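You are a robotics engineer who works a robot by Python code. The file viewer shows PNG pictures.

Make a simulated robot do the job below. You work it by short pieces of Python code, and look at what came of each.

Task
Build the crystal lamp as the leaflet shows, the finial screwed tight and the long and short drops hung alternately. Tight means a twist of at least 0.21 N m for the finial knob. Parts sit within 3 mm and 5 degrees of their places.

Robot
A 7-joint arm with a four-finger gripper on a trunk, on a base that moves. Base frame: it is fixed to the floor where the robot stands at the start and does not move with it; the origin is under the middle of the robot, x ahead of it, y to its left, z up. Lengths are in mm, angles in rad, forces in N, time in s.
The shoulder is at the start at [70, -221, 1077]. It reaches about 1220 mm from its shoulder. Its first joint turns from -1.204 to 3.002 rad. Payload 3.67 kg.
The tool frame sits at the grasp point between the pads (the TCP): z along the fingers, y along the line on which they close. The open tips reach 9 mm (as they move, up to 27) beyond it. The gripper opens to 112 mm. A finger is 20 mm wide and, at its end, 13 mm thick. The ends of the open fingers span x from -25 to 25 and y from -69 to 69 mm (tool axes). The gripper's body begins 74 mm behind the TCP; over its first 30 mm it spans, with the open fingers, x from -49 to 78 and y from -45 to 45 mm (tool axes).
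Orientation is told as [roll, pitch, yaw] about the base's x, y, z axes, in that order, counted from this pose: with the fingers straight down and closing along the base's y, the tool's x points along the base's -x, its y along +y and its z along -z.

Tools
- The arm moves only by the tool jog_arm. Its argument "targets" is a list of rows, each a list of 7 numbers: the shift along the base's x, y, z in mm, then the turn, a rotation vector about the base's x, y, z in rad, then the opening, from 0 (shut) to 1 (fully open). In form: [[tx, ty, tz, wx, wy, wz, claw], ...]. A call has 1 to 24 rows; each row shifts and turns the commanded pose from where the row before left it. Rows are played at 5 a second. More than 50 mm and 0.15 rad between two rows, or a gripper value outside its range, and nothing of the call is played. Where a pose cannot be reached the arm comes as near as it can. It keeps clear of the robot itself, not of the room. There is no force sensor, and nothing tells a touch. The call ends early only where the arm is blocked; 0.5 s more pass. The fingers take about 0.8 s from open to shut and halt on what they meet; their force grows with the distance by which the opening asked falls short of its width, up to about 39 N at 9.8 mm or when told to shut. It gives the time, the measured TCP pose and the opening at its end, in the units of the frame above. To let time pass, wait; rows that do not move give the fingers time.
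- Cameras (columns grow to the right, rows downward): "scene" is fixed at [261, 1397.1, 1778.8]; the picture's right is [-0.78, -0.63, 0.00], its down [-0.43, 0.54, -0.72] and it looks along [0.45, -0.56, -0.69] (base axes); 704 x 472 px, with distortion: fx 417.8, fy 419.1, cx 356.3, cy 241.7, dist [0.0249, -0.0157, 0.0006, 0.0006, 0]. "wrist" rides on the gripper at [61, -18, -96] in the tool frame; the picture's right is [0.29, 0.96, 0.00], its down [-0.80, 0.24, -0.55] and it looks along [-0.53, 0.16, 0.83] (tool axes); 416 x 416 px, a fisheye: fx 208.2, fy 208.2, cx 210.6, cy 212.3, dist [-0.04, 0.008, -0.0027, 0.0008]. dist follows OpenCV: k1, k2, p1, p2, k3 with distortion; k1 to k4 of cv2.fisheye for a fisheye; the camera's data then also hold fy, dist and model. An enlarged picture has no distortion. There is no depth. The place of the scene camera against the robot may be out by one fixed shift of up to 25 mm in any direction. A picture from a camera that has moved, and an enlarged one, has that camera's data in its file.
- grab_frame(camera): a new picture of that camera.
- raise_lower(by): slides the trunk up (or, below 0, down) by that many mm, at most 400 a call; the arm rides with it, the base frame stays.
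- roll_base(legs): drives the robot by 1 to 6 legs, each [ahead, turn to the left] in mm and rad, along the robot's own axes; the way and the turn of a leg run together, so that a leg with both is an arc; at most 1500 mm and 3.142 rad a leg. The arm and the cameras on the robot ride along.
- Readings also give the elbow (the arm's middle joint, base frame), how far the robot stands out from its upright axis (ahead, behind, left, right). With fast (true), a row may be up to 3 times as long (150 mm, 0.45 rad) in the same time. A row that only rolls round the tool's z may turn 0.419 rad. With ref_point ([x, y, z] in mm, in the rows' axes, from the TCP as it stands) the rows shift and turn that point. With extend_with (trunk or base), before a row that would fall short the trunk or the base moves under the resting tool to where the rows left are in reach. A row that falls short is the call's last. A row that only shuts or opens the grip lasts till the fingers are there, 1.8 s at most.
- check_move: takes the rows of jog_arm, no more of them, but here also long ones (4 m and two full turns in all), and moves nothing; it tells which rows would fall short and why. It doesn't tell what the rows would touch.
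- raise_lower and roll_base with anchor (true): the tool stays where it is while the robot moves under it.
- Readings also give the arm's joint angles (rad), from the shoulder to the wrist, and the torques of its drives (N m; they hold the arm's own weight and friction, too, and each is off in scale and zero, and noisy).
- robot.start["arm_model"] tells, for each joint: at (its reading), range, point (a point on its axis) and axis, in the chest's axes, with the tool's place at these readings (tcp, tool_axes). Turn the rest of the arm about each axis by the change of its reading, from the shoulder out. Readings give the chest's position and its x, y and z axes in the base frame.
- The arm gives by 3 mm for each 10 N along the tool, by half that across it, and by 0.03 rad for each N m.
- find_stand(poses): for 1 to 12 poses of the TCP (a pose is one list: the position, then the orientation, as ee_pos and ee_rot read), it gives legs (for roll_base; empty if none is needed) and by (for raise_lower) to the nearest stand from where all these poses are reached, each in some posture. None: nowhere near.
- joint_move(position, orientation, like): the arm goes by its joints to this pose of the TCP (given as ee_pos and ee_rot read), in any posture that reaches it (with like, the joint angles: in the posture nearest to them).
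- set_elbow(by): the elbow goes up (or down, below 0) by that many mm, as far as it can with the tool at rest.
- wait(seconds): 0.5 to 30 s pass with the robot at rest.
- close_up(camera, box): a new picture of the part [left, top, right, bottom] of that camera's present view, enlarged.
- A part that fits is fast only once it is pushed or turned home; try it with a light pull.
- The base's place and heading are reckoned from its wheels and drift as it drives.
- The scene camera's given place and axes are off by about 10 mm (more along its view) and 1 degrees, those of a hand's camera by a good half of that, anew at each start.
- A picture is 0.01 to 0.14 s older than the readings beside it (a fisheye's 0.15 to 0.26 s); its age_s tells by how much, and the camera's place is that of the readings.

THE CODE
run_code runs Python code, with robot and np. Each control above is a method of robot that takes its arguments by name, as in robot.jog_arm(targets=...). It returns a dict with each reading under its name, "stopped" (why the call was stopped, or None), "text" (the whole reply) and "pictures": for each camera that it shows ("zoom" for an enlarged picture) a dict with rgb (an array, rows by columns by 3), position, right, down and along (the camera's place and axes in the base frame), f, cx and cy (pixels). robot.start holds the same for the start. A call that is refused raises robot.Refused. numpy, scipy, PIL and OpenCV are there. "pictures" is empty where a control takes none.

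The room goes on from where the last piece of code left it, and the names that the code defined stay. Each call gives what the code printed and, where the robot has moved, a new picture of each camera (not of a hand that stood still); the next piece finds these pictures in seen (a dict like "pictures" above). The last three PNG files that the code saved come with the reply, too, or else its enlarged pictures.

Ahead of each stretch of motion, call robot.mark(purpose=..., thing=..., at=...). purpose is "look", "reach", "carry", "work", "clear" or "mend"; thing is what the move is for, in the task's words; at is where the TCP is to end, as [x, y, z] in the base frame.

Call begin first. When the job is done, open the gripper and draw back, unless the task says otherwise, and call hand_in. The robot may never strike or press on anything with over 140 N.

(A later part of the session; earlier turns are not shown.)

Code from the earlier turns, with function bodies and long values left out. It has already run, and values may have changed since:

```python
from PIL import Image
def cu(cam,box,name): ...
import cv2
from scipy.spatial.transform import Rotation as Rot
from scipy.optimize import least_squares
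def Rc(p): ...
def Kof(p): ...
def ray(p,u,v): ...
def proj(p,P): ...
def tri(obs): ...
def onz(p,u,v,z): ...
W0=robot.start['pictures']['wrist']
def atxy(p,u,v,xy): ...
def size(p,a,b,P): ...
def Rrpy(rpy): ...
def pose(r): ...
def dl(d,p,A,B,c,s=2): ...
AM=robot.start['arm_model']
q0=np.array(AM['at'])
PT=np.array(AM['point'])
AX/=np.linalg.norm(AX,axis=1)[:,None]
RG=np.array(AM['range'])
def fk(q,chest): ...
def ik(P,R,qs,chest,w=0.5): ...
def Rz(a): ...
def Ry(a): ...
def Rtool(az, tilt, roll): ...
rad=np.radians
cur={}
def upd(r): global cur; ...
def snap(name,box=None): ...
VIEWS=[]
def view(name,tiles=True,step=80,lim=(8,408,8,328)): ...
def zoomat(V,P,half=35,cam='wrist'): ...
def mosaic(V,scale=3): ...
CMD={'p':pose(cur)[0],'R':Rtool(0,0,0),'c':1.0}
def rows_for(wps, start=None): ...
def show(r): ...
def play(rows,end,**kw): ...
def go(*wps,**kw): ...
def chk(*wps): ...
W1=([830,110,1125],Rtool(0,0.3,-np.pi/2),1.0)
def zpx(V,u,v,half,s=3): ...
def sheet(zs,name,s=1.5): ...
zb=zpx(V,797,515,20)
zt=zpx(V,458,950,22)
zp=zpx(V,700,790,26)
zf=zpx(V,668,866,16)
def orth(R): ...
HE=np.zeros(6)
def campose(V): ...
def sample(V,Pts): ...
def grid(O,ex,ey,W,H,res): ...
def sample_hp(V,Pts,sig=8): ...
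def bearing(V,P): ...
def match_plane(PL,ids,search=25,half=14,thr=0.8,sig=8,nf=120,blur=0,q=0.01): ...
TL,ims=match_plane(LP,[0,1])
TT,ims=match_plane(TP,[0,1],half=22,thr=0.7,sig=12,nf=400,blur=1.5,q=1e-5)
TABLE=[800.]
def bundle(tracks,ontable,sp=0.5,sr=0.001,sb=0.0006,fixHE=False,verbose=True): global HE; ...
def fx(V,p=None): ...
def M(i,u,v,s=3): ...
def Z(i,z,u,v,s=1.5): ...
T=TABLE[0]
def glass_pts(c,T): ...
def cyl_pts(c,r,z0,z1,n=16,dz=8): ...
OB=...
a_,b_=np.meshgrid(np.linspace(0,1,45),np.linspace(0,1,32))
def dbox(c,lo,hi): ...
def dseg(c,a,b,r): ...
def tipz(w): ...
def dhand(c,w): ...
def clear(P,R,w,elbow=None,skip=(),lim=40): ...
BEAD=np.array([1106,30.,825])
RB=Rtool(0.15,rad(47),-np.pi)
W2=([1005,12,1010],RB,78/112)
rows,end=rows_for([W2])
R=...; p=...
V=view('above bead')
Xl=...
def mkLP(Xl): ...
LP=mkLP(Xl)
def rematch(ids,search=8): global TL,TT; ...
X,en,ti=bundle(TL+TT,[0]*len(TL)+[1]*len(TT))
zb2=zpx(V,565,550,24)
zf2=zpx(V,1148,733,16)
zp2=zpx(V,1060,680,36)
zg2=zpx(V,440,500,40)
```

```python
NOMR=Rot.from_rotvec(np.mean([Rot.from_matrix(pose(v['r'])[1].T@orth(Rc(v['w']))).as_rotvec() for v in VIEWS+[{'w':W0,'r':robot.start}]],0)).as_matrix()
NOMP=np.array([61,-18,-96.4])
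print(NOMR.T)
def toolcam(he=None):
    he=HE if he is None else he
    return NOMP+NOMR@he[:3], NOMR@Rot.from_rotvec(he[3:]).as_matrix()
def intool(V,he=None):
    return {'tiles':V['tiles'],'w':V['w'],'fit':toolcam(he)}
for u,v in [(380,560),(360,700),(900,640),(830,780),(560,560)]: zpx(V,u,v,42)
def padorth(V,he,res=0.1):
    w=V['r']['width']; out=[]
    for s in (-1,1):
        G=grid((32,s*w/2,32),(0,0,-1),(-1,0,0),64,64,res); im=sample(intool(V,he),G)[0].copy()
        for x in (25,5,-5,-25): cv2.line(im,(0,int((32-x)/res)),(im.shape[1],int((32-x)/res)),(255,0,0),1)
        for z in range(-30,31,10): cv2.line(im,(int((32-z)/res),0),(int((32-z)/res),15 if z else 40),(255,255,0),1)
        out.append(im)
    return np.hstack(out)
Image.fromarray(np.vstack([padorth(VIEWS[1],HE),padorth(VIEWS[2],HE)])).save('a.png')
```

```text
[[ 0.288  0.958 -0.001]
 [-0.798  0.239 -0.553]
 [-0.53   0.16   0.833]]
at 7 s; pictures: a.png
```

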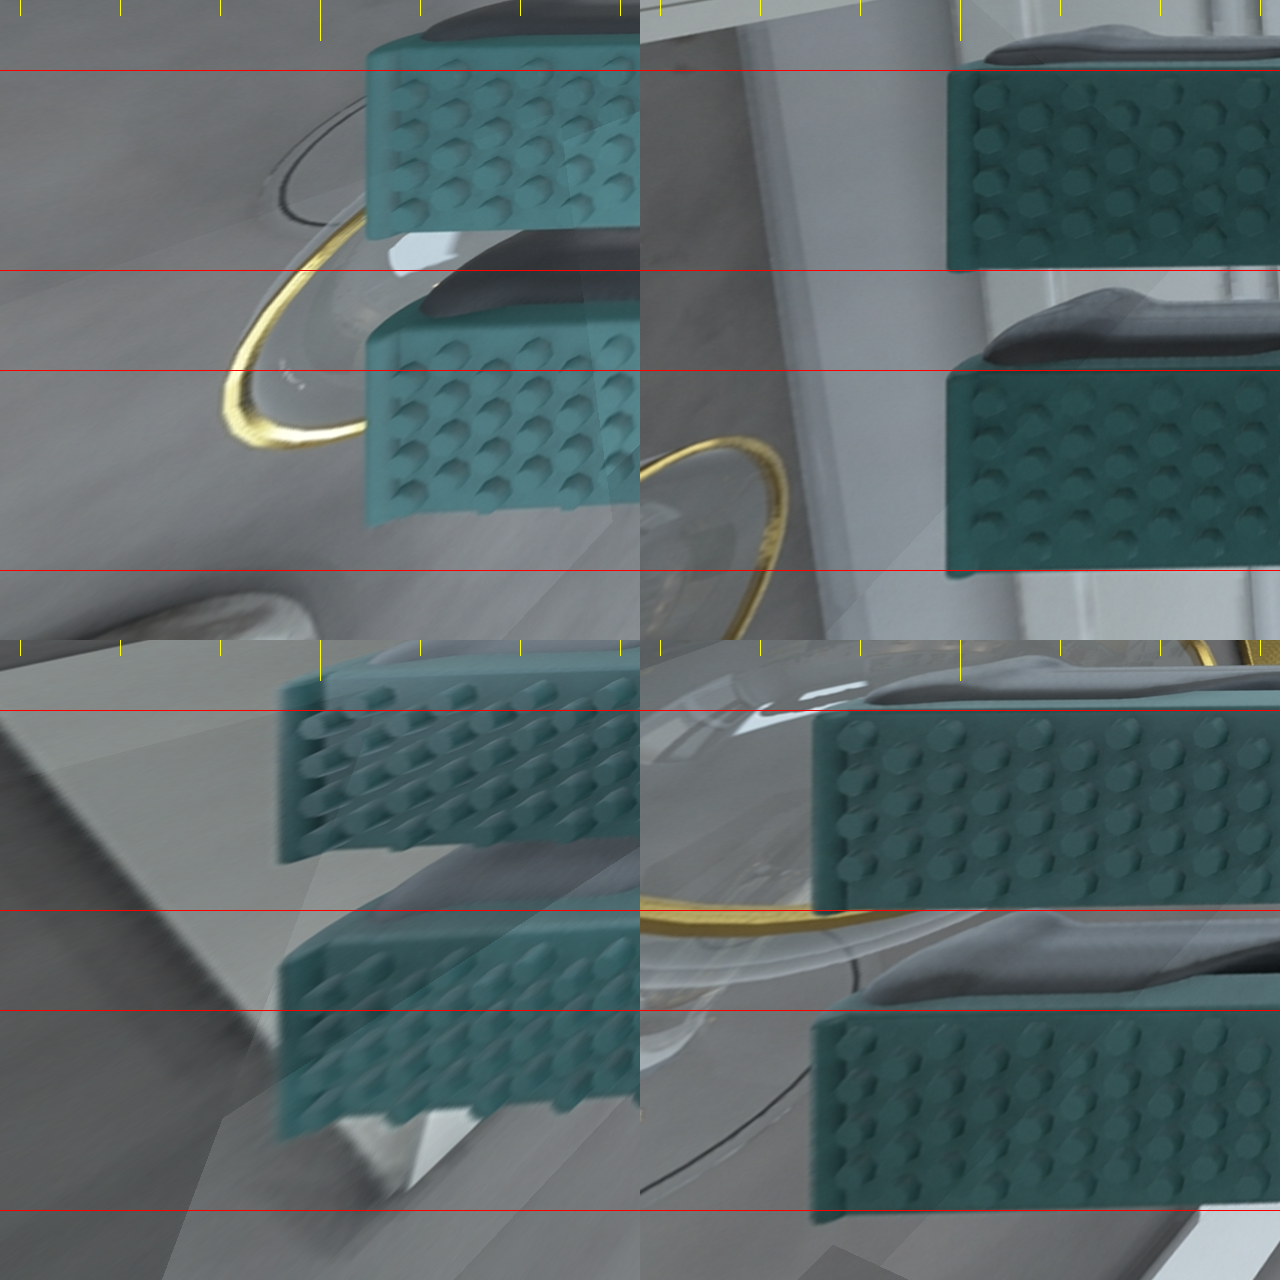

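```python
HEo=HE.copy(); oc,Rc_=toolcam(HEo)
FO=[]
def addF(vi,s,pts,x0,y0):
    w=VIEWS[vi]['r']['width']
    for x,(u,v) in zip((25,5,-5,-25),pts):
        P=np.array([32-(v-y0)*.1,s*w/2,32-(u-x0)*.1]); b=(P-oc)@Rc_; FO.append((vi,x,s*w/2,b/np.linalg.norm(b)))
addF(1,-1,[(367,55),(367,238),(367,342),(367,526)],0,0)
addF(1,1,[(947,73),(947,270),(947,376),(947,576)],640,0)
addF(2,-1,[(278,690),(278,863),(278,966),(278,1141)],0,640)
addF(2,1,[(812,714),(812,914),(812,1022),(812,1222)],640,640)
def fF(x,z1=None):
    o,R=toolcam(x[:6]); res=[]
    for vi,X_,Y_,b in FO:
        P=np.array([X_,Y_+np.sign(Y_)*x[8],x[5+vi]]); c=(P-o)@R; c/=np.linalg.norm(c); res+=list((c-b)/0.0012)
    return np.r_[res,x[:3]/4,x[3:6]/0.007,(x[6]-9)/0.5,x[8]/0.4]
s=least_squares(fF,np.r_[HE,9,22,0],x_scale=[1,1,1,.001,.001,.001,1,1,1]); sd=np.sqrt(np.diag(np.linalg.inv(s.jac.T@s.jac)))
print(s.x[:3],s.x[3:6]*1000,s.x[6:],'sd',sd[:3],sd[3:6]*1000,sd[6:]); print(s.fun.round(1)); print(toolcam(s.x[:6])[0])
HF=s.x[:6].copy()
Image.fromarray(np.vstack([padorth(VIEWS[1],HF),padorth(VIEWS[2],HF)])).save('a.png')
```

```text
[-0.642 -3.429 16.225] [4.345 3.587 4.202] [ 8.759 21.512  0.547] sd [0.438 0.471 0.475] [3.461 3.305 0.951] [0.496 0.522 0.128]
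[ 0.5 -0.2  0.2  0.4  4.2  1.1  1.  -2.1  0.3  1.1  1.2  0.6 -0.2 -1.2 -0.  -1.5  1.8  0.6  0.1 -0.5  0.  -0.3  0.6 -0.1 -0.5 -4.  -1.7 -1.5  3.2
  0.1 -0.1 -4.4 -0.5 -0.4  0.7 -0.2  0.  -0.2 -0.  -0.6  1.8  0.2  1.2 -1.3 -0.3  0.6  0.5 -0.2 -0.2 -0.9  4.1  0.6  0.5  0.6 -0.5  1.4]
[ 54.956 -16.844 -80.987]
at 7 s; pictures: a.png
```

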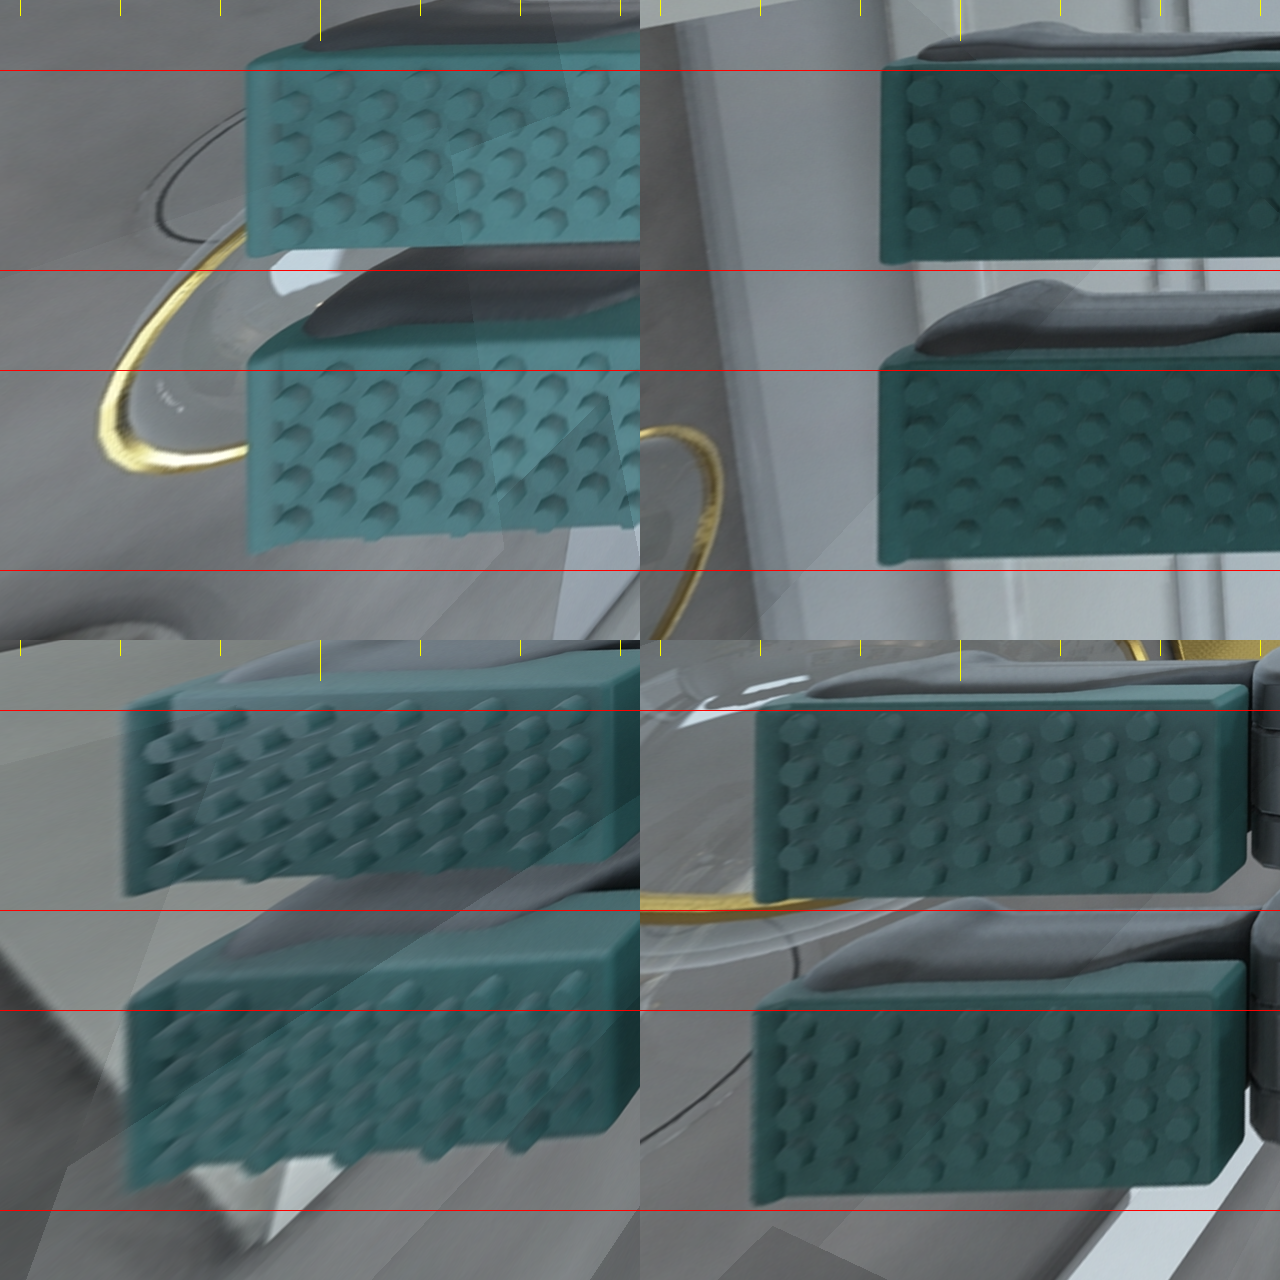

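```python
import inspect
HP=toolcam(HF)[0].copy()
def bundle(tracks,ontable,sp=1.0,sr=0.002,sb=0.0005,sz=1.5,verbose=True,cs=(30,12,5,2.5,2)):
    global HE
    ids=sorted({k for t in tracks for k in t}); ix={k:i for i,k in enumerate(ids)}
    ti=np.array([n for n,t in enumerate(tracks) for k in t]); vi=np.array([ix[k] for t in tracks for k in t]); B=np.array([t[k] for t in tracks for k in t])
    e1=np.cross(B,[0,1,0.01]);e1/=np.linalg.norm(e1,axis=1)[:,None];e2=np.cross(B,e1)
    P0=[];R0_=[]
    for k in ids:
        p,R=pose(VIEWS[k]['r']); Ra=orth(Rc(VIEWS[k]['w'])); Rb=R@NOMR
        P0.append((VIEWS[k]['w']['position']+p+R@NOMP)/2); R0_.append(orth(Ra+Rb))
    P0=np.array(P0);R0_=np.array(R0_); ot=np.array(ontable,bool); n=len(tracks)
    wt=np.ones(len(ti)); wz=np.ones(n)
    def poses(x):
        d=x[7:].reshape(-1,6)
        return P0+R0_@x[:3]+d[:,:3], Rot.from_rotvec(d[:,3:]).as_matrix()@R0_@Rot.from_rotvec(x[3:6]).as_matrix()
    def core(x):
        o,R=poses(x); D=np.einsum('nij,nj->ni',R[vi],B); Mx=(np.eye(3)-D[:,:,None]*D[:,None,:])*wt[:,None,None]**2
        A=np.stack([np.bincount(ti,Mx[:,i,j],n) for i in range(3) for j in range(3)],1).reshape(n,3,3); bb=np.einsum('nij,nj->ni',Mx,o[vi]); b=np.stack([np.bincount(ti,bb[:,i],n) for i in range(3)],1)
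        zw=(wz*ot*0.1)**2; A[:,2,2]+=zw; b[:,2]+=zw*x[6]
        X=np.linalg.solve(A+1e-14*np.eye(3),b[...,None])[...,0]
        c=np.einsum('nji,nj->ni',R[vi],X[ti]-o[vi]);c/=np.linalg.norm(c,axis=1)[:,None]
        return X,np.stack([(c*e1).sum(1),(c*e2).sum(1)],1)/sb
    def f(x):
        X,e=core(x); d=x[7:].reshape(-1,6)
        return np.r_[(e*wt[:,None]).ravel(),((X[:,2]-x[6])*wz)[ot]/1.5,(toolcam(x[:6])[0]-HP)/[.7,.5,sz],x[3:6]/0.007,(d[:,:3]/sp).ravel(),(d[:,3:]/sr).ravel(),(x[6]-800)/50]
    x=np.r_[HE,TABLE[0],np.zeros(6*len(ids))]; xs=np.r_[1,1,1,.002,.002,.002,1,np.tile([1,1,1,.002,.002,.002],len(ids))]
    for k in ids:
        o,R=campose(VIEWS[k]); i=ix[k]
        x[7+6*i:10+6*i]=o-P0[i]-R0_[i]@HE[:3]; x[10+6*i:13+6*i]=Rot.from_matrix(R@(R0_[i]@Rot.from_rotvec(HE[3:]).as_matrix()).T).as_rotvec()
    for c in cs:
        wz=np.zeros(n); X,e=core(x); en=np.linalg.norm(e,axis=1); wt=1/np.sqrt(1+(en/c)**2)*(en<6*c)+1e-4
        dz=(X[:,2]-x[6]); wz=1/np.sqrt(1+(dz/(c*.6))**2)*(abs(dz)<2*c)
        bad=np.zeros(n,bool); bad[ti[en>6*c]]=True; wz[bad]=0
        s=least_squares(f,x,x_scale=xs,max_nfev=6); x=s.x
    X,e=core(x); en=np.linalg.norm(e,axis=1); cov=np.linalg.inv(s.jac.T@s.jac); sd=np.sqrt(np.diag(cov))
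    HE=x[:6].copy(); TABLE[0]=x[6]; o,R=poses(x)
    for k in ids: VIEWS[k]['fit']=(o[ix[k]],R[ix[k]])
    if verbose:
        print('cam in tool',toolcam()[0],x[3:6]*1000,'sd',sd[:3],sd[3:6]*1000,'table',round(x[6],2),round(sd[6],2))
        print('inl',(en<3).sum(),'of',len(en),'median',np.median(en).round(2),'table inl',(ot&(abs(X[:,2]-x[6])<3)).sum())
        for k in ids: d=x[7+6*ix[k]:13+6*ix[k]]; print(k,VIEWS[k]['name'],d[:3].round(2),(d[3:]*1000).round(1),((vi==ix[k])&(en<3)).sum())
    return X,en,ti
TL,_=match_plane(LP,[0,1,2],search=12,nf=100); print(len(TL))
for sz in (20,1.0):
    X,en,ti=bundle(TL+TT,[0]*len(TL)+[1]*len(TT),sz=sz)
```

```text
102
cam in tool [ 54.726 -16.97  -85.259] [3.475 4.065 2.701] sd [0.446 0.973 1.867] [1.221 1.376 2.408] table 804.45 2.76
inl 777 of 790 median 0.24 table inl 253
0 after drive [ 1.78  0.67 -1.36] [-0.4  2.3 -0.7] 192
1 way1 [-2.55  0.32  0.61] [-0.2 -1.5  3.4] 385
2 above bead [ 0.78 -0.99  0.76] [ 2.1  3.  -1.2] 200
cam in tool [ 54.373 -16.849 -81.504] [3.607 4.482 1.548] sd [0.447 0.607 0.848] [1.219 1.365 2.352] table 800.02 1.74
inl 777 of 790 median 0.24 table inl 253
0 after drive [ 2.06  0.66 -0.91] [-0.2  2.1 -0.6] 192
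1 way1 [-2.45  0.71  0.86] [-0.1 -1.9  3.6] 385
2 above bead [ 0.38 -1.37  0.05] [ 2.6  3.1 -0.9] 200
at 7 s; pictures: none, as the robot has not moved
```

```python
T=TABLE[0]
topv=[(288,121),(371,126),(441,173),(440,360),(377,393),(297,393),(225,355),(188,290),(189,217),(222,154)]
def fitcirc(P):
    P=np.array(P)[:,:2]; A=np.c_[2*P,np.ones(len(P))]; s=np.linalg.lstsq(A,(P**2).sum(1),rcond=None)[0]; r=np.sqrt(s[2]+s[:2]@s[:2]); return s[:2],r,np.linalg.norm(P-s[:2],axis=1)-r
top1=[(383,304),(421,316),(440,350),(435,394),(406,437),(362,462),(320,462),(291,440),(285,398),(307,345),(340,318)]
for z in (842,844,846,848):
    print(z,fitcirc([onz(*Z(2,zb2,u,v),z) for u,v in topv])[:2],fitcirc([onz(*Z(1,zb,u,v),z) for u,v in top1])[:2])
eq=[(260,95),(375,101),(471,160),(531,254),(533,360),(168,445),(100,352),(101,234),(160,143)]
for z in (822,826,830,834): print('eq',z,fitcirc([onz(*Z(2,zb2,u,v),z) for u,v in eq]))
lo=[(98,402),(157,500),(250,550),(365,553),(455,500)]
for z in (810,814,818,822): print('lo',z,fitcirc([onz(*Z(2,zb2,u,v),z) for u,v in lo]))
hole=[(312,172),(365,172),(405,198),(425,245),(420,290),(388,324),(340,342),(290,334),(250,300),(237,255),(245,215),(275,183)]
print('hole',fitcirc([onz(*Z(2,zb2,u,v),845) for u,v in hole]))
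c=fitcirc([onz(*Z(2,zb2,u,v),830) for u,v in eq])[0]
print([round(np.degrees(np.arctan2(*(onz(*Z(2,zb2,u,v),830)[:2]-c)[::-1]))%30,1) for u,v in eq])
for k,o in {'barhole':[M(1,643,486),M(2,449,826)],'gp foot':[M(1,743,624),M(2,775,628)],'gp rim':[M(1,801,708),M(2,888,568)],'g5 foot':[M(1,503,488),M(2,464,992)],'fin tip':[Z(1,zf,958,1003),Z(2,zf2,1031,295)],'hub':[Z(1,zp,328,957),Z(2,zp2,257,922)],'leafc':[M(1,699,422),M(2,400,712)],'leaf4':[M(1,1070,586),M(2,432,40)]}.items(): print(k,*tri(o))
print('leaf foot corner',onz(*M(2,494,380),T+2))
print('g5 rim',[onz(*M(2,u,v),T+114) for u,v in [(345,1022),(440,992),(540,1030),(583,1100)]])
```

```text
842 (array([1090.136,   34.283]), np.float64(17.682080259325463)) (array([1094.812,   30.692]), np.float64(17.564695684781668))
844 (array([1089.311,   34.208]), np.float64(17.546618864187217)) (array([1093.097,   31.444]), np.float64(17.465987093984737))
846 (array([1088.487,   34.133]), np.float64(17.411157469121136)) (array([1091.382,   32.196]), np.float64(17.367278503197454))
848 (array([1087.663,   34.058]), np.float64(17.275696074021095)) (array([1089.668,   32.948]), np.float64(17.268569912426724))
eq 822 (array([1092.706,   34.414]), np.float64(28.325832400113814), array([-0.112,  0.024, -0.16 ,  0.188,  0.049, -0.45 ,  0.449,  0.057, -0.053]))
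eq 826 (array([1091.138,   34.273]), np.float64(27.922710226490437), array([-0.111,  0.024, -0.158,  0.185,  0.048, -0.444,  0.443,  0.056, -0.052]))
eq 830 (array([1089.57 ,   34.131]), np.float64(27.51958805289711), array([-0.109,  0.023, -0.155,  0.183,  0.048, -0.437,  0.436,  0.055, -0.051]))
eq 834 (array([1088.003,   33.99 ]), np.float64(27.116465879300826), array([-0.108,  0.023, -0.153,  0.18 ,  0.047, -0.431,  0.43 ,  0.054, -0.051]))
lo 810 (array([1088.591,   33.86 ]), np.float64(27.458421300334418), array([-0.022,  0.099, -0.151,  0.101, -0.028]))
lo 814 (array([1087.144,   33.732]), np.float64(27.083644800318474), array([-0.021,  0.098, -0.149,  0.099, -0.027]))
lo 818 (array([1085.697,   33.604]), np.float64(26.708868300383585), array([-0.021,  0.096, -0.147,  0.098, -0.027]))
lo 822 (array([1084.249,   33.476]), np.float64(26.334091800351967), array([-0.021,  0.095, -0.145,  0.096, -0.027]))
hole (array([1089.229,   34.244]), np.float64(11.07025862556715), array([-0.624,  0.235,  0.485,  0.104, -0.008, -0.507, -0.209,  0.227,  0.377,  0.09 ,  0.007, -0.233]))
[np.float64(7.2), np.float64(6.6), np.float64(6.7), np.float64(6.4), np.float64(6.8), np.float64(8.4), np.float64(8.9), np.float64(7.3), np.float64(7.4)]
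barhole [951.353  35.602 835.902] [0.02, 0.02]
gp foot [1103.303  -87.005  800.521] [0.26, 0.26]
gp rim [1097.825  -82.663  918.109] [0.53, 0.53]
g5 foot [867.17    3.765 798.729] [0.51, 0.51]
fin tip [1155.965 -454.262  839.372] [0.28, 0.28]
hub [1154.357 -314.543  817.154] [0.07, 0.07]
leafc [990.258  79.682 803.319] [1.33, 1.33]
leaf4 [1121.582  112.371 1039.073] [0.64, 0.64]
leaf foot corner [1179.107  112.354  802.025]
g5 rim [array([883.516,  43.967, 914.025]), array([907.767,  18.334, 914.025]), array([905.708, -15.18 , 914.025]), array([882.636, -37.349, 914.025])]
at 7 s; pictures: none, as the robot has not moved
```

```python
def jac(q,chest):
    R=np.eye(3);t=np.zeros(3);J=[];pa=[]
    for i in range(7):
        pa.append((R@PT[i]+t+chest,R@AX[i]))
        Ri=Rot.from_rotvec(AX[i]*(q[i]-q0[i])).as_matrix(); ti_=PT[i]-Ri@PT[i]; t=R@ti_+t;R=R@Ri
    p=R@np.array(AM['tcp'])+t+chest
    return np.array([np.r_[np.cross(a,p-o),a] for o,a in pa]).T
def simrows(q,rows,chest,W=np.ones(7),start=None):
    q=np.array(q,float);p,R,_=fk(q,chest);out=[]
    for row in rows:
        p=p+row[:3];R=Rot.from_rotvec(row[3:6]).as_matrix()@R
        for it in range(12):
            pp,RR,_=fk(q,chest);e=np.r_[p-pp,Rot.from_matrix(R@RR.T).as_rotvec()];J=jac(q,chest)*W
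            q=q+W*(np.linalg.pinv(J)@e)*min(1,0.2*(it+1))
        out.append((q.copy(),p.copy(),R.copy(),fk(q,chest)[2][3],row[6]))
    return out
chest=np.array(cur['chest position'])
for a,b,wa,wb in [(0,1,([667.6,281.1,1132.9],Rtool(0,0,0),1),W1),(1,2,W1,W2)]:
    rows,_=rows_for([wb],start=(np.array(wa[0],float),wa[1],wa[2]))
    o=simrows(VIEWS[a]['r']['joint angles'],rows,chest)[-1]; print(o[0],o[3].round(),'| real',VIEWS[b]['r']['joint angles'],VIEWS[b]['r']['elbow'])
for v in VIEWS:
    p,R,_=fk(v['r']['joint angles'],np.array(v['r']['chest position'])); print(p-pose(v['r'])[0],Rot.from_matrix(R@pose(v['r'])[1].T).as_rotvec()*1000)
```

```text
[ 2.326  0.319  1.28   1.897  1.945  1.315 -0.102] [ 654. -352. 1416.] | real [2.325, 0.319, 1.279, 1.897, 1.95, 1.314, -0.105] [656.0, -350.5, 1416.8]
[2.173 0.476 1.031 1.985 1.079 0.979 1.587] [ 682. -433. 1331.] | real [2.183, 0.466, 1.016, 1.981, 1.086, 0.974, 1.593] [683.8, -429.6, 1337.0]
[0.358 0.361 0.378] [ 2.324  3.508 -1.758]
[-1.21   0.367  0.042] [-0.761 -2.999 -2.036]
[-0.813 -0.224  1.174] [0.459 0.954 1.041]
at 7 s; pictures: none, as the robot has not moved
```

```python
def simelbow(q,by,chest):
    q=np.array(q,float);p,R,pts=fk(q,chest);z0=pts[3][2]
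    for k in range(400):
        J=jac(q,chest); nv=np.linalg.svd(J/np.array([1000]*3+[1]*3)[:,None])[2][-1]
        dz=fk(q+1e-3*nv,chest)[2][3][2]-fk(q,chest)[2][3][2]
        if abs(dz)<0.01: break
        q=q+0.01*nv*np.sign(dz*by)
        pp,RR,_=fk(q,chest);q=q+np.linalg.pinv(jac(q,chest))@np.r_[p-pp,Rot.from_matrix(R@RR.T).as_rotvec()]
        if abs(fk(q,chest)[2][3][2]-z0)>=abs(by): break
    return q
OB.update({k:glass_pts(c,800) for k,c in {'g5':(866,3.5),'gp':(1100,-85),'g6':(722,-5),'g4':(752,-430),'g1':(1022,-508),'g2':(890,-520),'g3':(765,-540)}.items()})
ROD=np.array([838,-200.])
OB['rod']=np.vstack([cyl_pts(ROD,9,827,1034),cyl_pts(ROD,4,1034,1069)])
OB['lampbase']=np.vstack([cyl_pts(ROD,r,815,824,n=48) for r in (85,70,55,40,25)])
OB['leaflet']=(np.array([990,80,800])+a_.reshape(-1,1)*np.array([-60,430,0])+b_.reshape(-1,1)*np.array([150,24,275]))
OB['bar']=np.vstack([np.array([938+dx,49,836])+np.linspace(0,1,60)[:,None]*np.array([50,-345,0]) for dx in (0,10,20)])
def simpath(wps,q=None,lim=30,skip=(),verbose=True,start=None):
    q=cur['joint angles'] if q is None else q; ch=np.array(cur['chest position'])
    rows,end=rows_for(wps,start); out=simrows(q,rows,ch); best={}
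    p,R=(CMD['p'],CMD['R']) if start is None else start[:2]
    for row,(qq,_,_,el,c) in zip(rows,out):
        p=p+row[:3];R=Rot.from_rotvec(row[3:6]).as_matrix()@R
        for k,n,d in clear(p,R,c*112,el,skip,lim):
            if d<best.get((k,n),(1e9,))[0]: best[(k,n)]=(d,p.round().tolist())
    Q=np.array([o[0] for o in out]); mar=np.minimum(Q-RG[:,0],RG[:,1]-Q).min(0)
    if verbose: print(len(rows),'rows; end q',Q[-1].round(2),'elbow',out[-1][3].round(),'min margin',mar.round(2),best)
    return Q[-1],end
BEAD=np.array([1086.3,33.9,826])
for az in (0.15,0.38):
  for up in (0,60,110):
    print('--',az,up)
    q=simelbow(cur['joint angles'],up,chest) if up else cur['joint angles']
    R=Rtool(az,rad(47),-np.pi); P=BEAD-R@[-7,0,15]
    q,end=simpath([(P+[-25,-5,70],R,0.66),(P,R,0.66)],q,lim=60,skip=('bar',))
    R2=Rtool(0,rad(47),-np.pi); P2=np.r_[ROD,852]-R2@[-7,0,15]
    q,end=simpath([(P+[-30,-8,120],R,0.46),([960,-60,1080],R,0.46),(P2+[0,0,280],R2,0.46),(P2,R2,0.46)],q,start=end,lim=25,skip=('bar','leaflet'))
```

```text
-- 0.15 0
5 rows; end q [1.92 0.36 0.95 1.78 0.83 0.89 1.7 ] elbow [ 754. -376. 1226.] min margin [0.84 0.76 1.57 0.57 1.83 1.05 1.3 ] {('gp', 'finger'): (19.5, [1055.0, 28.0, 911.0]), ('leaflet', 'finger'): (10.6, [1055.0, 28.0, 911.0]), ('g5', 'box'): (44.9, [1055.0, 28.0, 911.0]), ('rod', 'forearm'): (-14.0, [1080.0, 33.0, 841.0]), ('g5', 'wrist'): (12.2, [1080.0, 33.0, 841.0]), ('gp', 'link'): (17.6, [1068.0, 30.0, 876.0]), ('leaflet', 'link'): (3.0, [1068.0, 30.0, 876.0])}
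19 rows; end q [2.13 0.92 0.77 2.48 0.61 1.17 1.84] elbow [ 578. -619. 1233.] min margin [0.37 0.78 1.56 0.03 1.51 0.81 1.16] {('gp', 'link'): (18.7, [1070.0, 30.0, 881.0]), ('rod', 'forearm'): (12.6, [1070.0, 30.0, 881.0]), ('rod', 'finger'): (16.8, [832.0, -200.0, 1067.0]), ('rod', 'cam'): (13.6, [832.0, -200.0, 907.0]), ('lampbase', 'finger'): (7.3, [832.0, -200.0, 867.0])}
-- 0.15 60
5 rows; end q [2.03 0.27 0.79 1.78 0.85 0.78 1.83] elbow [ 747. -336. 1277.] min margin [0.7  0.67 1.74 0.57 1.8  1.2  1.17] {('gp', 'finger'): (19.5, [1055.0, 28.0, 911.0]), ('leaflet', 'finger'): (10.6, [1055.0, 28.0, 911.0]), ('g5', 'box'): (44.9, [1055.0, 28.0, 911.0]), ('g5', 'wrist'): (12.2, [1080.0, 33.0, 841.0]), ('gp', 'link'): (17.6, [1068.0, 30.0, 876.0]), ('rod', 'forearm'): (16.4, [1080.0, 33.0, 841.0]), ('leaflet', 'link'): (3.0, [1068.0, 30.0, 876.0])}
19 rows; end q [2.28 0.8  0.59 2.48 0.59 1.08 1.99] elbow [ 586. -580. 1298.] min margin [0.14 0.69 1.74 0.03 1.46 0.93 1.01] {('gp', 'link'): (18.7, [1070.0, 30.0, 881.0]), ('rod', 'finger'): (16.8, [832.0, -200.0, 1067.0]), ('rod', 'cam'): (13.6, [832.0, -200.0, 907.0]), ('lampbase', 'finger'): (7.3, [832.0, -200.0, 867.0])}
-- 0.15 110
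5 rows; end q [2.11 0.18 0.67 1.78 0.85 0.68 1.96] elbow [ 737. -293. 1316.] min margin [0.6  0.58 1.88 0.57 1.79 1.33 1.04] {('gp', 'finger'): (19.5, [1055.0, 28.0, 911.0]), ('leaflet', 'finger'): (10.6, [1055.0, 28.0, 911.0]), ('g5', 'box'): (44.9, [1055.0, 28.0, 911.0]), ('g5', 'wrist'): (12.2, [1080.0, 33.0, 841.0]), ('gp', 'link'): (17.6, [1068.0, 30.0, 876.0]), ('leaflet', 'link'): (3.0, [1068.0, 30.0, 876.0]), ('rod', 'forearm'): (42.3, [1080.0, 33.0, 841.0])}
19 rows; end q [2.37 0.68 0.47 2.48 0.55 1.   2.13] elbow [ 592. -537. 1351.] min margin [-0.04  0.59  1.89  0.03  1.42  1.01  0.87] {('gp', 'link'): (18.7, [1070.0, 30.0, 881.0]), ('rod', 'finger'): (16.8, [832.0, -200.0, 1067.0]), ('rod', 'cam'): (13.6, [832.0, -200.0, 907.0]), ('lampbase', 'finger'): (7.3, [832.0, -200.0, 867.0])}
-- 0.38 0
5 rows; end q [1.91 0.43 0.96 1.78 0.82 0.7  1.49] elbow [ 745. -410. 1217.] min margin [0.84 0.83 1.57 0.56 1.84 1.11 1.45] {('gp', 'finger'): (23.3, [1039.0, 22.0, 944.0]), ('leaflet', 'finger'): (8.1, [1056.0, 27.0, 911.0]), ('g5', 'box'): (30.3, [1068.0, 29.0, 876.0]), ('rod', 'forearm'): (-32.4, [1081.0, 32.0, 841.0]), ('gp', 'link'): (14.4, [1068.0, 29.0, 876.0]), ('leaflet', 'link'): (7.1, [1068.0, 29.0, 876.0]), ('g5', 'wrist'): (18.8, [1081.0, 32.0, 841.0]), ('gp', 'palm'): (23.1, [1081.0, 32.0, 841.0])}
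19 rows; end q [2.17 0.89 0.73 2.48 0.61 1.15 1.88] elbow [ 580. -611. 1249.] min margin [0.31 0.84 1.6  0.03 1.5  0.85 1.13] {('gp', 'link'): (16.6, [1071.0, 29.0, 881.0]), ('rod', 'forearm'): (-5.9, [1071.0, 29.0, 881.0]), ('rod', 'finger'): (16.8, [832.0, -200.0, 1067.0]), ('rod', 'cam'): (13.6, [832.0, -200.0, 907.0]), ('lampbase', 'finger'): (7.3, [832.0, -200.0, 867.0])}
-- 0.38 60
5 rows; end q [2.01 0.35 0.81 1.78 0.8  0.6  1.64] elbow [ 741. -374. 1265.] min margin [0.7  0.75 1.74 0.56 1.81 1.26 1.34] {('gp', 'finger'): (23.3, [1039.0, 22.0, 944.0]), ('leaflet', 'finger'): (8.1, [1056.0, 27.0, 911.0]), ('g5', 'box'): (30.3, [1068.0, 29.0, 876.0]), ('gp', 'link'): (14.4, [1068.0, 29.0, 876.0]), ('rod', 'forearm'): (-9.5, [1081.0, 32.0, 841.0]), ('leaflet', 'link'): (7.1, [1068.0, 29.0, 876.0]), ('g5', 'wrist'): (18.8, [1081.0, 32.0, 841.0]), ('gp', 'palm'): (23.1, [1081.0, 32.0, 841.0])}
19 rows; end q [2.32 0.75 0.54 2.48 0.57 1.05 2.05] elbow [ 589. -564. 1320.] min margin [0.06 0.76 1.76 0.03 1.45 0.96 0.95] {('gp', 'link'): (16.6, [1071.0, 29.0, 881.0]), ('rod', 'forearm'): (17.0, [1071.0, 29.0, 881.0]), ('rod', 'finger'): (16.8, [832.0, -200.0, 1067.0]), ('rod', 'cam'): (13.6, [832.0, -200.0, 907.0]), ('lampbase', 'finger'): (7.3, [832.0, -200.0, 867.0])}
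-- 0.38 110
5 rows; end q [2.08 0.27 0.69 1.78 0.75 0.53 1.79] elbow [ 735. -339. 1301.] min margin [0.6  0.67 1.87 0.56 1.82 1.39 1.21] {('gp', 'finger'): (23.3, [1039.0, 22.0, 944.0]), ('leaflet', 'finger'): (8.1, [1056.0, 27.0, 911.0]), ('g5', 'box'): (30.3, [1068.0, 29.0, 876.0]), ('gp', 'link'): (14.4, [1068.0, 29.0, 876.0]), ('rod', 'forearm'): (10.0, [1081.0, 32.0, 841.0]), ('leaflet', 'link'): (7.1, [1068.0, 29.0, 876.0]), ('g5', 'wrist'): (18.8, [1081.0, 32.0, 841.0]), ('gp', 'palm'): (23.1, [1081.0, 32.0, 841.0])}
19 rows; end q [2.41 0.61 0.41 2.48 0.52 0.96 2.22] elbow [ 594. -509. 1377.] min margin [-0.12  0.66  1.89  0.03  1.38  1.05  0.79] {('gp', 'link'): (16.6, [1071.0, 29.0, 881.0]), ('rod', 'finger'): (16.8, [832.0, -200.0, 1067.0]), ('rod', 'cam'): (13.6, [832.0, -200.0, 907.0]), ('lampbase', 'finger'): (7.3, [832.0, -200.0, 867.0])}
at 7 s; pictures: none, as the robot has not moved
```

```python
def MT(i,u,v,s=3): return (fx(intool(VIEWS[i])),(u+.5)/s-.5,(v+.5)/s-.5)
def sym(a,b):
    o1,d1=ray(*a);o2,d2=ray(*b);m=np.array([1,-1,1]);o2=o2*m;d2=d2*m
    t=np.linalg.lstsq(np.c_[d1,-d2],o2-o1,rcond=None)[0];return (o1+t[0]*d1),(o2+t[1]*d2)
k=sym(MT(2,231,497),MT(2,1052,708));print('knuckle78',k)
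print('knuckle112',sym(MT(1,55,520),MT(1,1152,792)))
print('base',sym(MT(2,183,1080),MT(2,1112,1083)))
def onx(p,u,v,x):
    o,d=ray(p,u,v);return o+d*(x-o[0])/d[0]
print([onx(*MT(2,u,v),k[0][0]-1) for u,v in [(164,520),(298,505),(231,476)]])
print('finger back',[onx(*MT(2,u,v),23) for u,v in [(374,410),(330,452),(290,476),(170,600),(140,720),(127,930)]])
for u,v in [(400,712),(378,720),(408,363),(437,183),(480,2),(440,160)]:
    o,d=ray(*M(2,u,v)); n=np.cross(LP[1],LP[2]); A_=X[:len(TL)]; c0=np.median(A_,0)
    if u==400:
        Xl=A_.copy()
        for it in range(4):
            n=np.linalg.svd(Xl-Xl.mean(0))[2][2]; dd=(Xl-Xl.mean(0))@n; Xl=Xl[abs(dd)<2.5*dd.std()]
        LP=mkLP(Xl); print('plane sd',dd.std())
    n=np.cross(LP[1],LP[2]); print(o+d*((LP[0]-o)@n)/(d@n))
print('gp rim',fitcirc([onz(*M(2,u,v),918) for u,v in [(798,555),(808,495),(868,459),(935,495),(972,560),(812,620)]]))
print('g5 rim',fitcirc([onz(*M(1,u,v),917) for u,v in [(439,575),(606,563),(525,495),(520,643),(465,520),(585,610)]]),fitcirc([onz(*M(2,u,v),917) for u,v in [(345,1022),(440,992),(540,1030),(583,1100)]]))
print('rod',tri([M(0,72,478),M(1,430,721)]), atxy(*Z(1,zt,966,460),ROD))
```

```text
knuckle78 (array([ 26.157, -51.554, -28.949]), array([ 26.515, -51.549, -28.754]))
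knuckle112 (array([ 27.054, -66.825, -42.664]), array([ 26.291, -66.8  , -43.169]))
base (array([ 25.499, -28.239, -78.832]), array([ 25.504, -28.239, -78.778]))
[array([ 25.157, -56.801, -34.86 ]), array([ 25.157, -44.663, -25.547]), array([ 25.157, -56.132, -22.073])]
finger back [array([ 23.   , -53.357,  19.607]), array([ 23.   , -50.834,  -3.722]), array([ 23.   , -51.758, -14.224]), array([ 23.   , -49.258, -43.912]), array([ 23.   , -42.887, -57.477]), array([ 23.   , -35.338, -72.014])]
plane sd 0.16232243495812235
[989.357  78.053 806.475]
[981.518  88.879 796.158]
[1074.427   93.389  956.322]
[1101.349   97.626 1003.567]
[1127.376  103.225 1049.671]
[1104.507   98.668 1009.265]
gp rim (array([1100.333,  -85.673]), np.float64(44.903796078563005), array([-1.364, -0.657,  1.162, -0.079, -0.45 ,  1.325]))
g5 rim (array([864.973,   4.914]), np.float64(45.221964356291956), array([-0.43 ,  0.154,  0.344,  0.717, -0.048, -0.752])) (array([867.871,   3.907]), np.float64(43.385972696422634), array([-0.071,  0.18 , -0.194,  0.084]))
rod (array([ 838.653, -195.411,  824.184]), [1.34, 1.34]) [ 839.217 -199.835 1056.798]
at 7 s; pictures: none, as the robot has not moved
```

```python
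def kz(w): return -79+np.sqrt(54**2-(w/2+12-28)**2)
def tipz(w): return kz(w)+51.5
def dhand(c,w):
    h=w/2;tz=tipz(w);D={}
    ca=c.copy();ca[:,1]=abs(ca[:,1])
    D['finger']=dbox(ca,(-25,h,tz-47),(25,h+14.5,tz))
    def ext(a,b,r,xm):
        cy=ca.copy();cy[:,0]=0; d=dseg(cy,a,b,r); e=abs(ca[:,0])-xm
        return np.where(e>0,np.hypot(np.maximum(d,0),e),d)
    D['link']=ext((0,h+12,kz(w)),(0,28,-79),8.5,26.5)
    D['palm']=dbox(c,(-31,-45,-130),(31,45,-72))
    D['box']=dbox(c,(-49,-22,-128),(-25,22,-78))
    D['cam']=np.minimum(dseg(c,(63,-19,-99),(68,-20,-107),18),dseg(c,(57,-17,-86),(63,-19,-99),17))
    D['wrist']=dseg(c,(0,0,-150),(0,0,-221),46)
    return D
OB['leaflet']=np.vstack([(np.array([986,77.5,800])+a_.reshape(-1,1)*np.array([-60,430,0])+b_.reshape(-1,1)*np.array([156,28,276])),np.array([986,77.5,800])+np.linspace(0,1,120)[:,None]*np.array([156,28,276])])
def glass_pts(c,T):
    a=np.linspace(0,2*np.pi,60,endpoint=False);out=[]
    for r,h in [(46.5,118),(46,110),(44,102),(39,92),(30,82),(12,74),(6,50),(6,25),(32,3)]:
        out.append(np.c_[c[0]+r*np.cos(a),c[1]+r*np.sin(a),np.full(60,T+h)])
    return np.vstack(out)
OB.update({k:glass_pts(c,800) for k,c in {'g5':(866,4),'gp':(1100,-85.5),'g6':(722,-5),'g4':(752,-430),'g1':(1022,-508),'g2':(890,-520),'g3':(765,-540)}.items()})
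OBall=OB; OB={k:OBall[k] for k in ('g5','gp','leaflet')}
res=[]
for th in (44,46):
  for az in (0.15,0.25,0.38,0.45):
    R=Rtool(az,rad(th),-np.pi); P=BEAD-R@[-6,0,14]
    best=None
    for el in (45,55,65,75):
      for ad in (0.1,0.2,0.3,0.4,0.5):
        d=np.array([-np.cos(ad)*np.cos(rad(el)),-np.sin(ad)*np.cos(rad(el)),np.sin(rad(el))]); m={}
        for s_ in range(0,160,12):
            for k,n,v in clear(P+s_*d,R,66,lim=60): m[k]=min(m.get(k,99),v)
        sc=min(m.values())
        if best is None or sc>best[0]+0.01: best=(sc,el,ad,m)
    print(th,az,best)
OB=OBall
for th in (44,46): 
    R=Rtool(0,rad(th),-np.pi);print('  lamp',clear(np.r_[ROD,850]-R@[-6,0,14],R,52))
```

```text
44 0.15 (11.0, 45, 0.5, {'g5': 20.2, 'gp': 12.2, 'leaflet': 11.0})
44 0.25 (12.8, 45, 0.4, {'g5': 18.4, 'gp': 18.5, 'leaflet': 12.8})
44 0.38 (13.7, 65, 0.5, {'g5': 28.9, 'gp': 13.7, 'leaflet': 13.9})
44 0.45 (14.3, 45, 0.4, {'g5': 22.4, 'gp': 15.8, 'leaflet': 14.3})
46 0.15 (11.0, 45, 0.5, {'g5': 15.4, 'gp': 12.3, 'leaflet': 11.0})
46 0.25 (12.7, 45, 0.4, {'g5': 13.5, 'gp': 18.9, 'leaflet': 12.7})
46 0.38 (13.6, 45, 0.4, {'g5': 16.2, 'gp': 16.6, 'leaflet': 13.6})
46 0.45 (14.7, 45, 0.4, {'g5': 19.7, 'gp': 15.8, 'leaflet': 14.7})
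  lamp [('rod', 'cam', 4.0), ('lampbase', 'finger', 4.5)]
  lamp [('rod', 'cam', 7.2), ('lampbase', 'finger', 4.3)]
at 7 s; pictures: none, as the robot has not moved
```

```python
RB=Rtool(0.38,rad(47),-np.pi); BO=np.array([-6,0,15.]); PB=BEAD-RB@BO+[0,0,1]
el,ad=rad(55),0.42; DA=np.array([-np.cos(ad)*np.cos(el),-np.sin(ad)*np.cos(el),np.sin(el)])
print(PB,PB+95*DA)
for up in (120,140):
    q=simelbow(cur['joint angles'],up,chest); print(q,fk(q,chest)[2][3])
    q,end=simpath([(PB+95*DA,RB,66/112,30),(PB,RB,66/112,15)],q,lim=60,skip=('bar',))
    for azl in (0.38,0.7):
        R2=Rtool(azl,rad(47),-np.pi); P2=np.r_[ROD,852]-R2@BO
        simpath([(PB+95*DA,RB,0.46),([950,-50,1070],RB,0.46),(P2+[0,0,270],R2,0.46),(P2,R2,0.46)],q,start=end,lim=25,skip=('bar','leaflet','gp','g5'))
```

```text
[1079.912   31.349  841.618] [1030.158    9.13   919.438]
[2.463 0.225 0.654 1.981 1.146 0.628 1.826] [ 622.779 -316.552 1457.374]
11 rows; end q [2.1  0.25 0.67 1.78 0.74 0.51 1.83] elbow [ 733. -331. 1309.] min margin [0.55 0.65 1.9  0.54 1.8  1.41 1.17] {('gp', 'finger'): (19.8, [1030.0, 9.0, 919.0]), ('leaflet', 'finger'): (19.5, [1044.0, 15.0, 897.0]), ('g5', 'box'): (22.3, [1059.0, 22.0, 875.0]), ('rod', 'forearm'): (14.5, [1080.0, 31.0, 842.0]), ('gp', 'link'): (15.6, [1059.0, 22.0, 875.0]), ('leaflet', 'link'): (13.8, [1066.0, 25.0, 864.0]), ('g5', 'wrist'): (20.4, [1080.0, 31.0, 842.0]), ('gp', 'palm'): (25.2, [1080.0, 31.0, 842.0])}
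18 rows; end q [2.37 0.93 0.47 2.45 0.49 0.7  1.65] elbow [ 528. -629. 1286.] min margin [-0.18  0.53  1.9   0.05  1.42  1.31  1.17] {('rod', 'finger'): (16.8, [832.0, -203.0, 1047.0]), ('rod', 'cam'): (9.4, [832.0, -203.0, 912.0]), ('lampbase', 'finger'): (6.9, [832.0, -203.0, 867.0])}
18 rows; end q [2.41 1.03 0.43 2.37 0.7  0.39 1.14] elbow [ 493. -659. 1264.] min margin [-0.14  0.62  1.9   0.13  1.6   1.5   1.17] {('rod', 'finger'): (16.8, [833.0, -204.0, 1047.0]), ('rod', 'cam'): (9.6, [833.0, -204.0, 912.0]), ('lampbase', 'finger'): (7.0, [833.0, -204.0, 867.0])}
[2.512 0.158 0.584 1.981 1.142 0.548 1.892] [ 607.983 -284.202 1476.63 ]
11 rows; end q [2.13 0.22 0.62 1.78 0.7  0.48 1.91] elbow [ 730. -314. 1322.] min margin [0.5  0.58 1.94 0.54 1.82 1.48 1.09] {('gp', 'finger'): (19.8, [1030.0, 9.0, 919.0]), ('leaflet', 'finger'): (19.5, [1044.0, 15.0, 897.0]), ('g5', 'box'): (22.3, [1059.0, 22.0, 875.0]), ('rod', 'forearm'): (22.7, [1080.0, 31.0, 842.0]), ('gp', 'link'): (15.6, [1059.0, 22.0, 875.0]), ('leaflet', 'link'): (13.8, [1066.0, 25.0, 864.0]), ('g5', 'wrist'): (20.4, [1080.0, 31.0, 842.0]), ('gp', 'palm'): (25.2, [1080.0, 31.0, 842.0])}
18 rows; end q [2.41 0.87 0.4  2.45 0.43 0.67 1.76] elbow [ 534. -611. 1313.] min margin [-0.18  0.63  1.95  0.05  1.74  1.34  1.1 ] {('rod', 'finger'): (16.8, [832.0, -203.0, 1047.0]), ('rod', 'cam'): (9.4, [832.0, -203.0, 912.0]), ('lampbase', 'finger'): (6.9, [832.0, -203.0, 867.0])}
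18 rows; end q [2.45 0.96 0.35 2.37 0.57 0.34 1.3 ] elbow [ 500. -642. 1292.] min margin [-0.15  0.64  1.95  0.13  1.78  1.53  1.1 ] {('rod', 'finger'): (16.8, [833.0, -204.0, 1047.0]), ('rod', 'cam'): (9.6, [833.0, -204.0, 912.0]), ('lampbase', 'finger'): (7.0, [833.0, -204.0, 867.0])}
at 7 s; pictures: none, as the robot has not moved
```

```python
robot.mark(purpose='reach',thing='red bead',at=PB.round(1).tolist())
r=upd(robot.set_elbow(by=150)); show(r)
q,end=simpath([(PB+80*DA,RB,66/112,30),(PB,RB,66/112,15)],lim=60,skip=('bar',))
r=go((PB+80*DA,RB,66/112,32))
V=view('near bead')
zb3=zoomat(V,BEAD,45)
Image.fromarray(mosaic(V)).save('a.png')
```

```text
t 9.0 pos [1007.6   10.3 1007.8] rot [0.003, 0.819, -2.994] w 77.6 stopped None
  meas-cmd [ 2.6 -1.7 -2.2] [-0.002  0.001 -0.005] q [2.532, 0.131, 0.555, 1.981, 1.136, 0.513, 1.922] elbow [601.2, -269.1, 1487.0] chest [210.1, -1.6, 1075.5]
  tau [44.38, 1.11, 7.77, -9.82, -0.28, 0.74, 0.39]
10 rows; end q [2.14 0.2  0.6  1.79 0.69 0.46 1.94] elbow [ 729. -308. 1327.] min margin [0.49 0.56 1.96 0.54 1.84 1.51 1.06] {('gp', 'finger'): (20.2, [1038.0, 13.0, 907.0]), ('leaflet', 'finger'): (19.5, [1045.0, 16.0, 896.0]), ('g5', 'box'): (22.4, [1059.0, 22.0, 874.0]), ('rod', 'forearm'): (25.4, [1080.0, 31.0, 842.0]), ('gp', 'link'): (15.6, [1059.0, 22.0, 874.0]), ('leaflet', 'link'): (13.7, [1066.0, 25.0, 863.0]), ('g5', 'wrist'): (20.4, [1080.0, 31.0, 842.0]), ('gp', 'palm'): (25.2, [1080.0, 31.0, 842.0])}
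4 rows
t 10.2 pos [1037.9   11.3  907.1] rot [0.007, 0.82, -2.76] w 65.8 stopped None
  meas-cmd [-0.114 -1.338 -0.05 ] [-0.005 -0.001 -0.004] q [2.297, 0.239, 0.579, 1.927, 0.745, 0.459, 1.943] elbow [681.3, -326.9, 1393.9] chest [209.9, -0.8, 1077.0]
  tau [49.93, -1.04, 10.39, -6.73, -0.35, 0.95, 0.47]
view 3 near bead 18 17.9
at 10 s; pictures: scene, wrist, a.png
```

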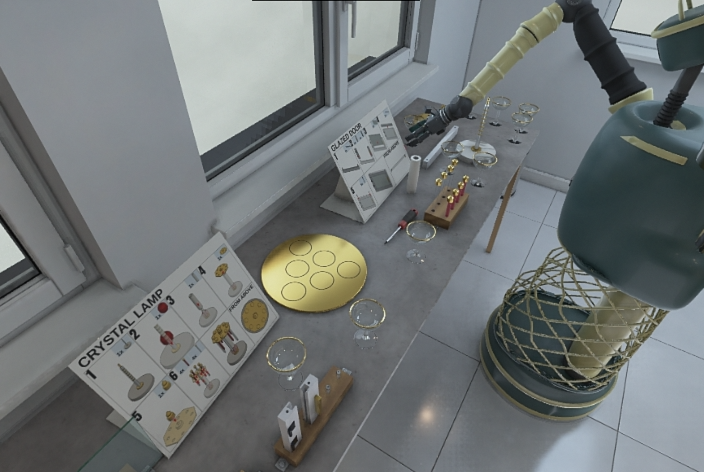

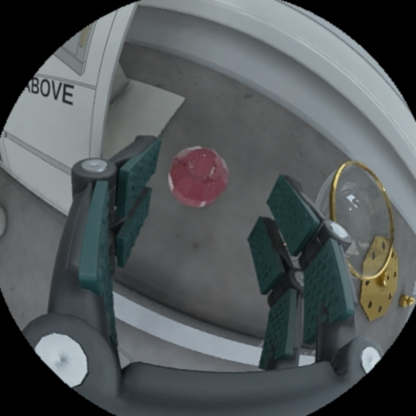

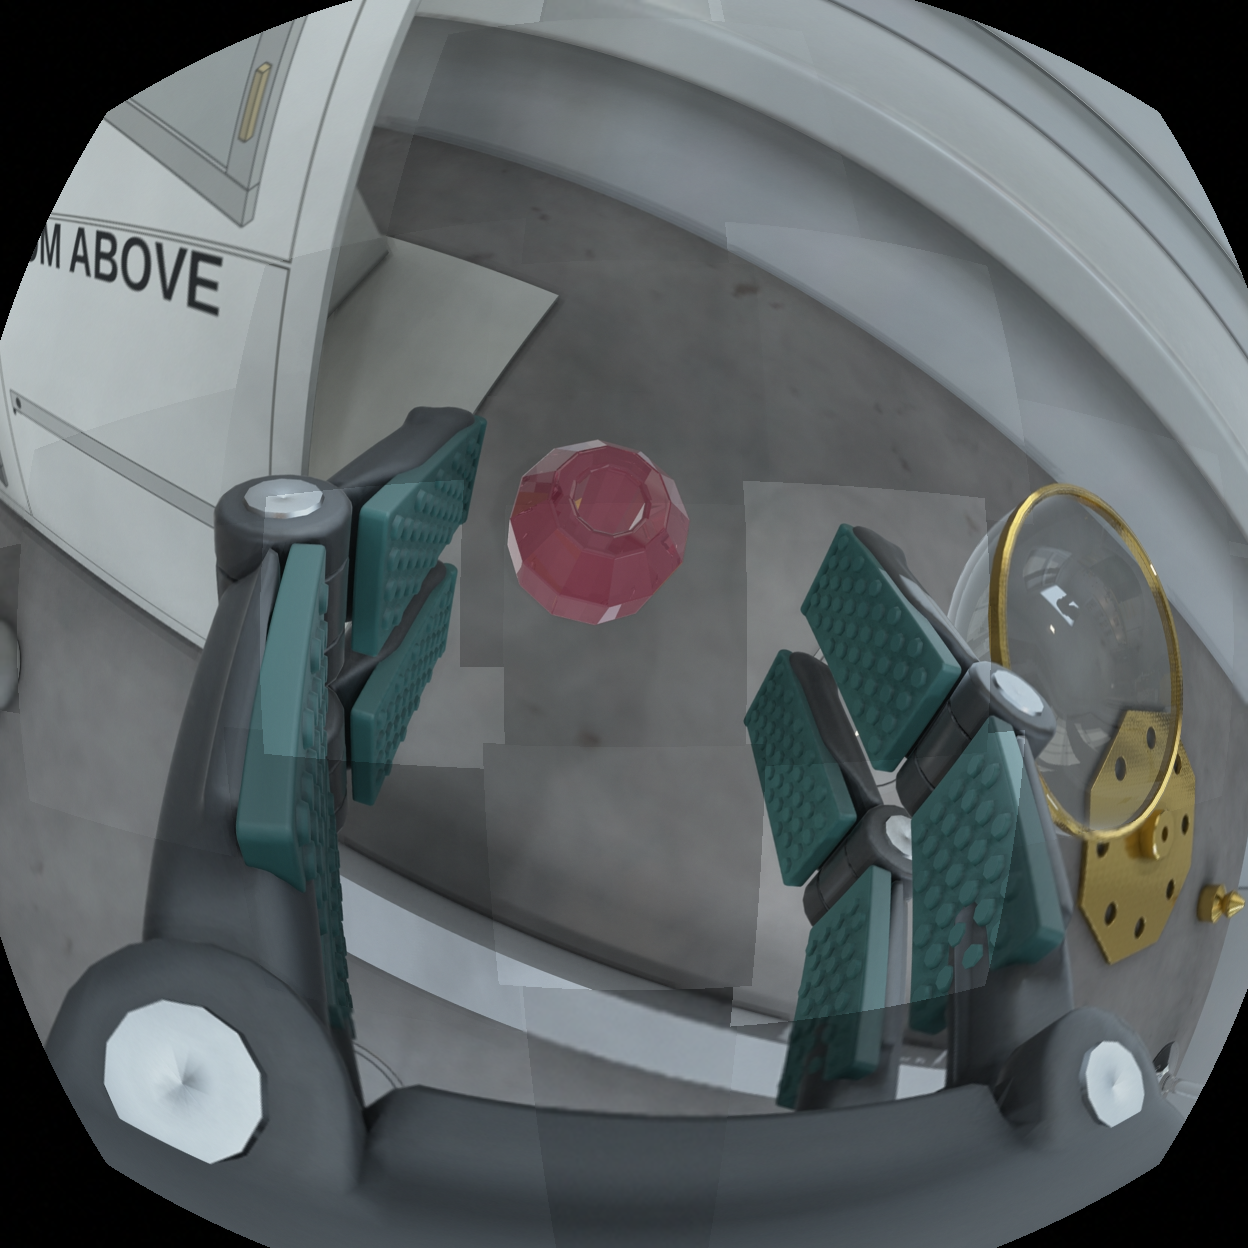

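```python
def rematch(ids,search=8,box=(620,450,1050,680),leaf=True):
    tl=match_plane(LP,ids,search=search,nf=100)[0] if leaf else []
    TP=((box[0],box[1],TABLE[0]),(0,-1,0),(1,0,0),box[2],box[3],0.7)
    tt,ims=match_plane(TP,ids,search=search,half=18,thr=0.75,sig=8,nf=1200,blur=1.3,q=1e-6)
    print(len(tl),len(tt)); return tl,tt
TL,TT=rematch([0,1,2,3],7)
X,en,ti=bundle(TL+TT,[0]*len(TL)+[1]*len(TT),sz=1.5)
def vistool(V):
    o,R=campose(V); oc,Rt=toolcam(); Q=R@Rt.T; return o-Q@oc,Q
def err(V):
    p,Q=vistool(V); e=p-CMD['p']; er=Rot.from_matrix(Q@CMD['R'].T).as_rotvec(); print('vis-cmd',e,er*1000); return e,er
e,er=err(V)
def draw(V,z,curves,s=2.5,col=(0,255,0)):
    im=cv2.resize(z['rgb'],None,fx=s,fy=s,interpolation=cv2.INTER_CUBIC); p=fx(V,z)
    for c in curves:
        q=((proj(p,c)+.5)*s-.5)
        if len(q)==1: cv2.drawMarker(im,tuple(q[0].round().astype(int).tolist()),col,cv2.MARKER_CROSS,9,1)
        else: cv2.polylines(im,[(q*16).round().astype(np.int32)],False,col,1,cv2.LINE_AA,4)
    return im
def ring(c,r,n=48,ph=0,R=np.eye(3)):
    a=ph+np.linspace(0,2*np.pi,n+1); return np.array(c,float)+np.c_[r*np.cos(a),r*np.sin(a),0*a]@R.T
b=BEAD[:2]
Image.fromarray(draw(V,zb3,[ring([*b,851],17.1,12,rad(7)),ring([*b,837],26.8,12,rad(7)),ring([*b,816],26.8,12,rad(7))])).save('a.png')
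```

```text
91 428
cam in tool [ 54.554 -16.816 -81.906] [2.697 4.469 2.022] sd [0.365 0.478 1.02 ] [1.062 1.078 2.023] table 800.17 1.36
inl 1145 of 1203 median 0.33 table inl 341
0 after drive [ 2.05  0.83 -1.01] [0.1 3.3 0. ] 185
1 way1 [-2.59  0.82  0.62] [ 1.4 -1.1  4.3] 440
2 above bead [ 0.31 -1.12 -0.24] [3.9 3.  0.2] 327
3 near bead [ 0.37 -0.36  0.87] [-2.1  2.5 -2.1] 193
vis-cmd [-0.304 -1.666  0.563] [-6.136  1.286 -5.809]
at 10 s; pictures: a.png
```

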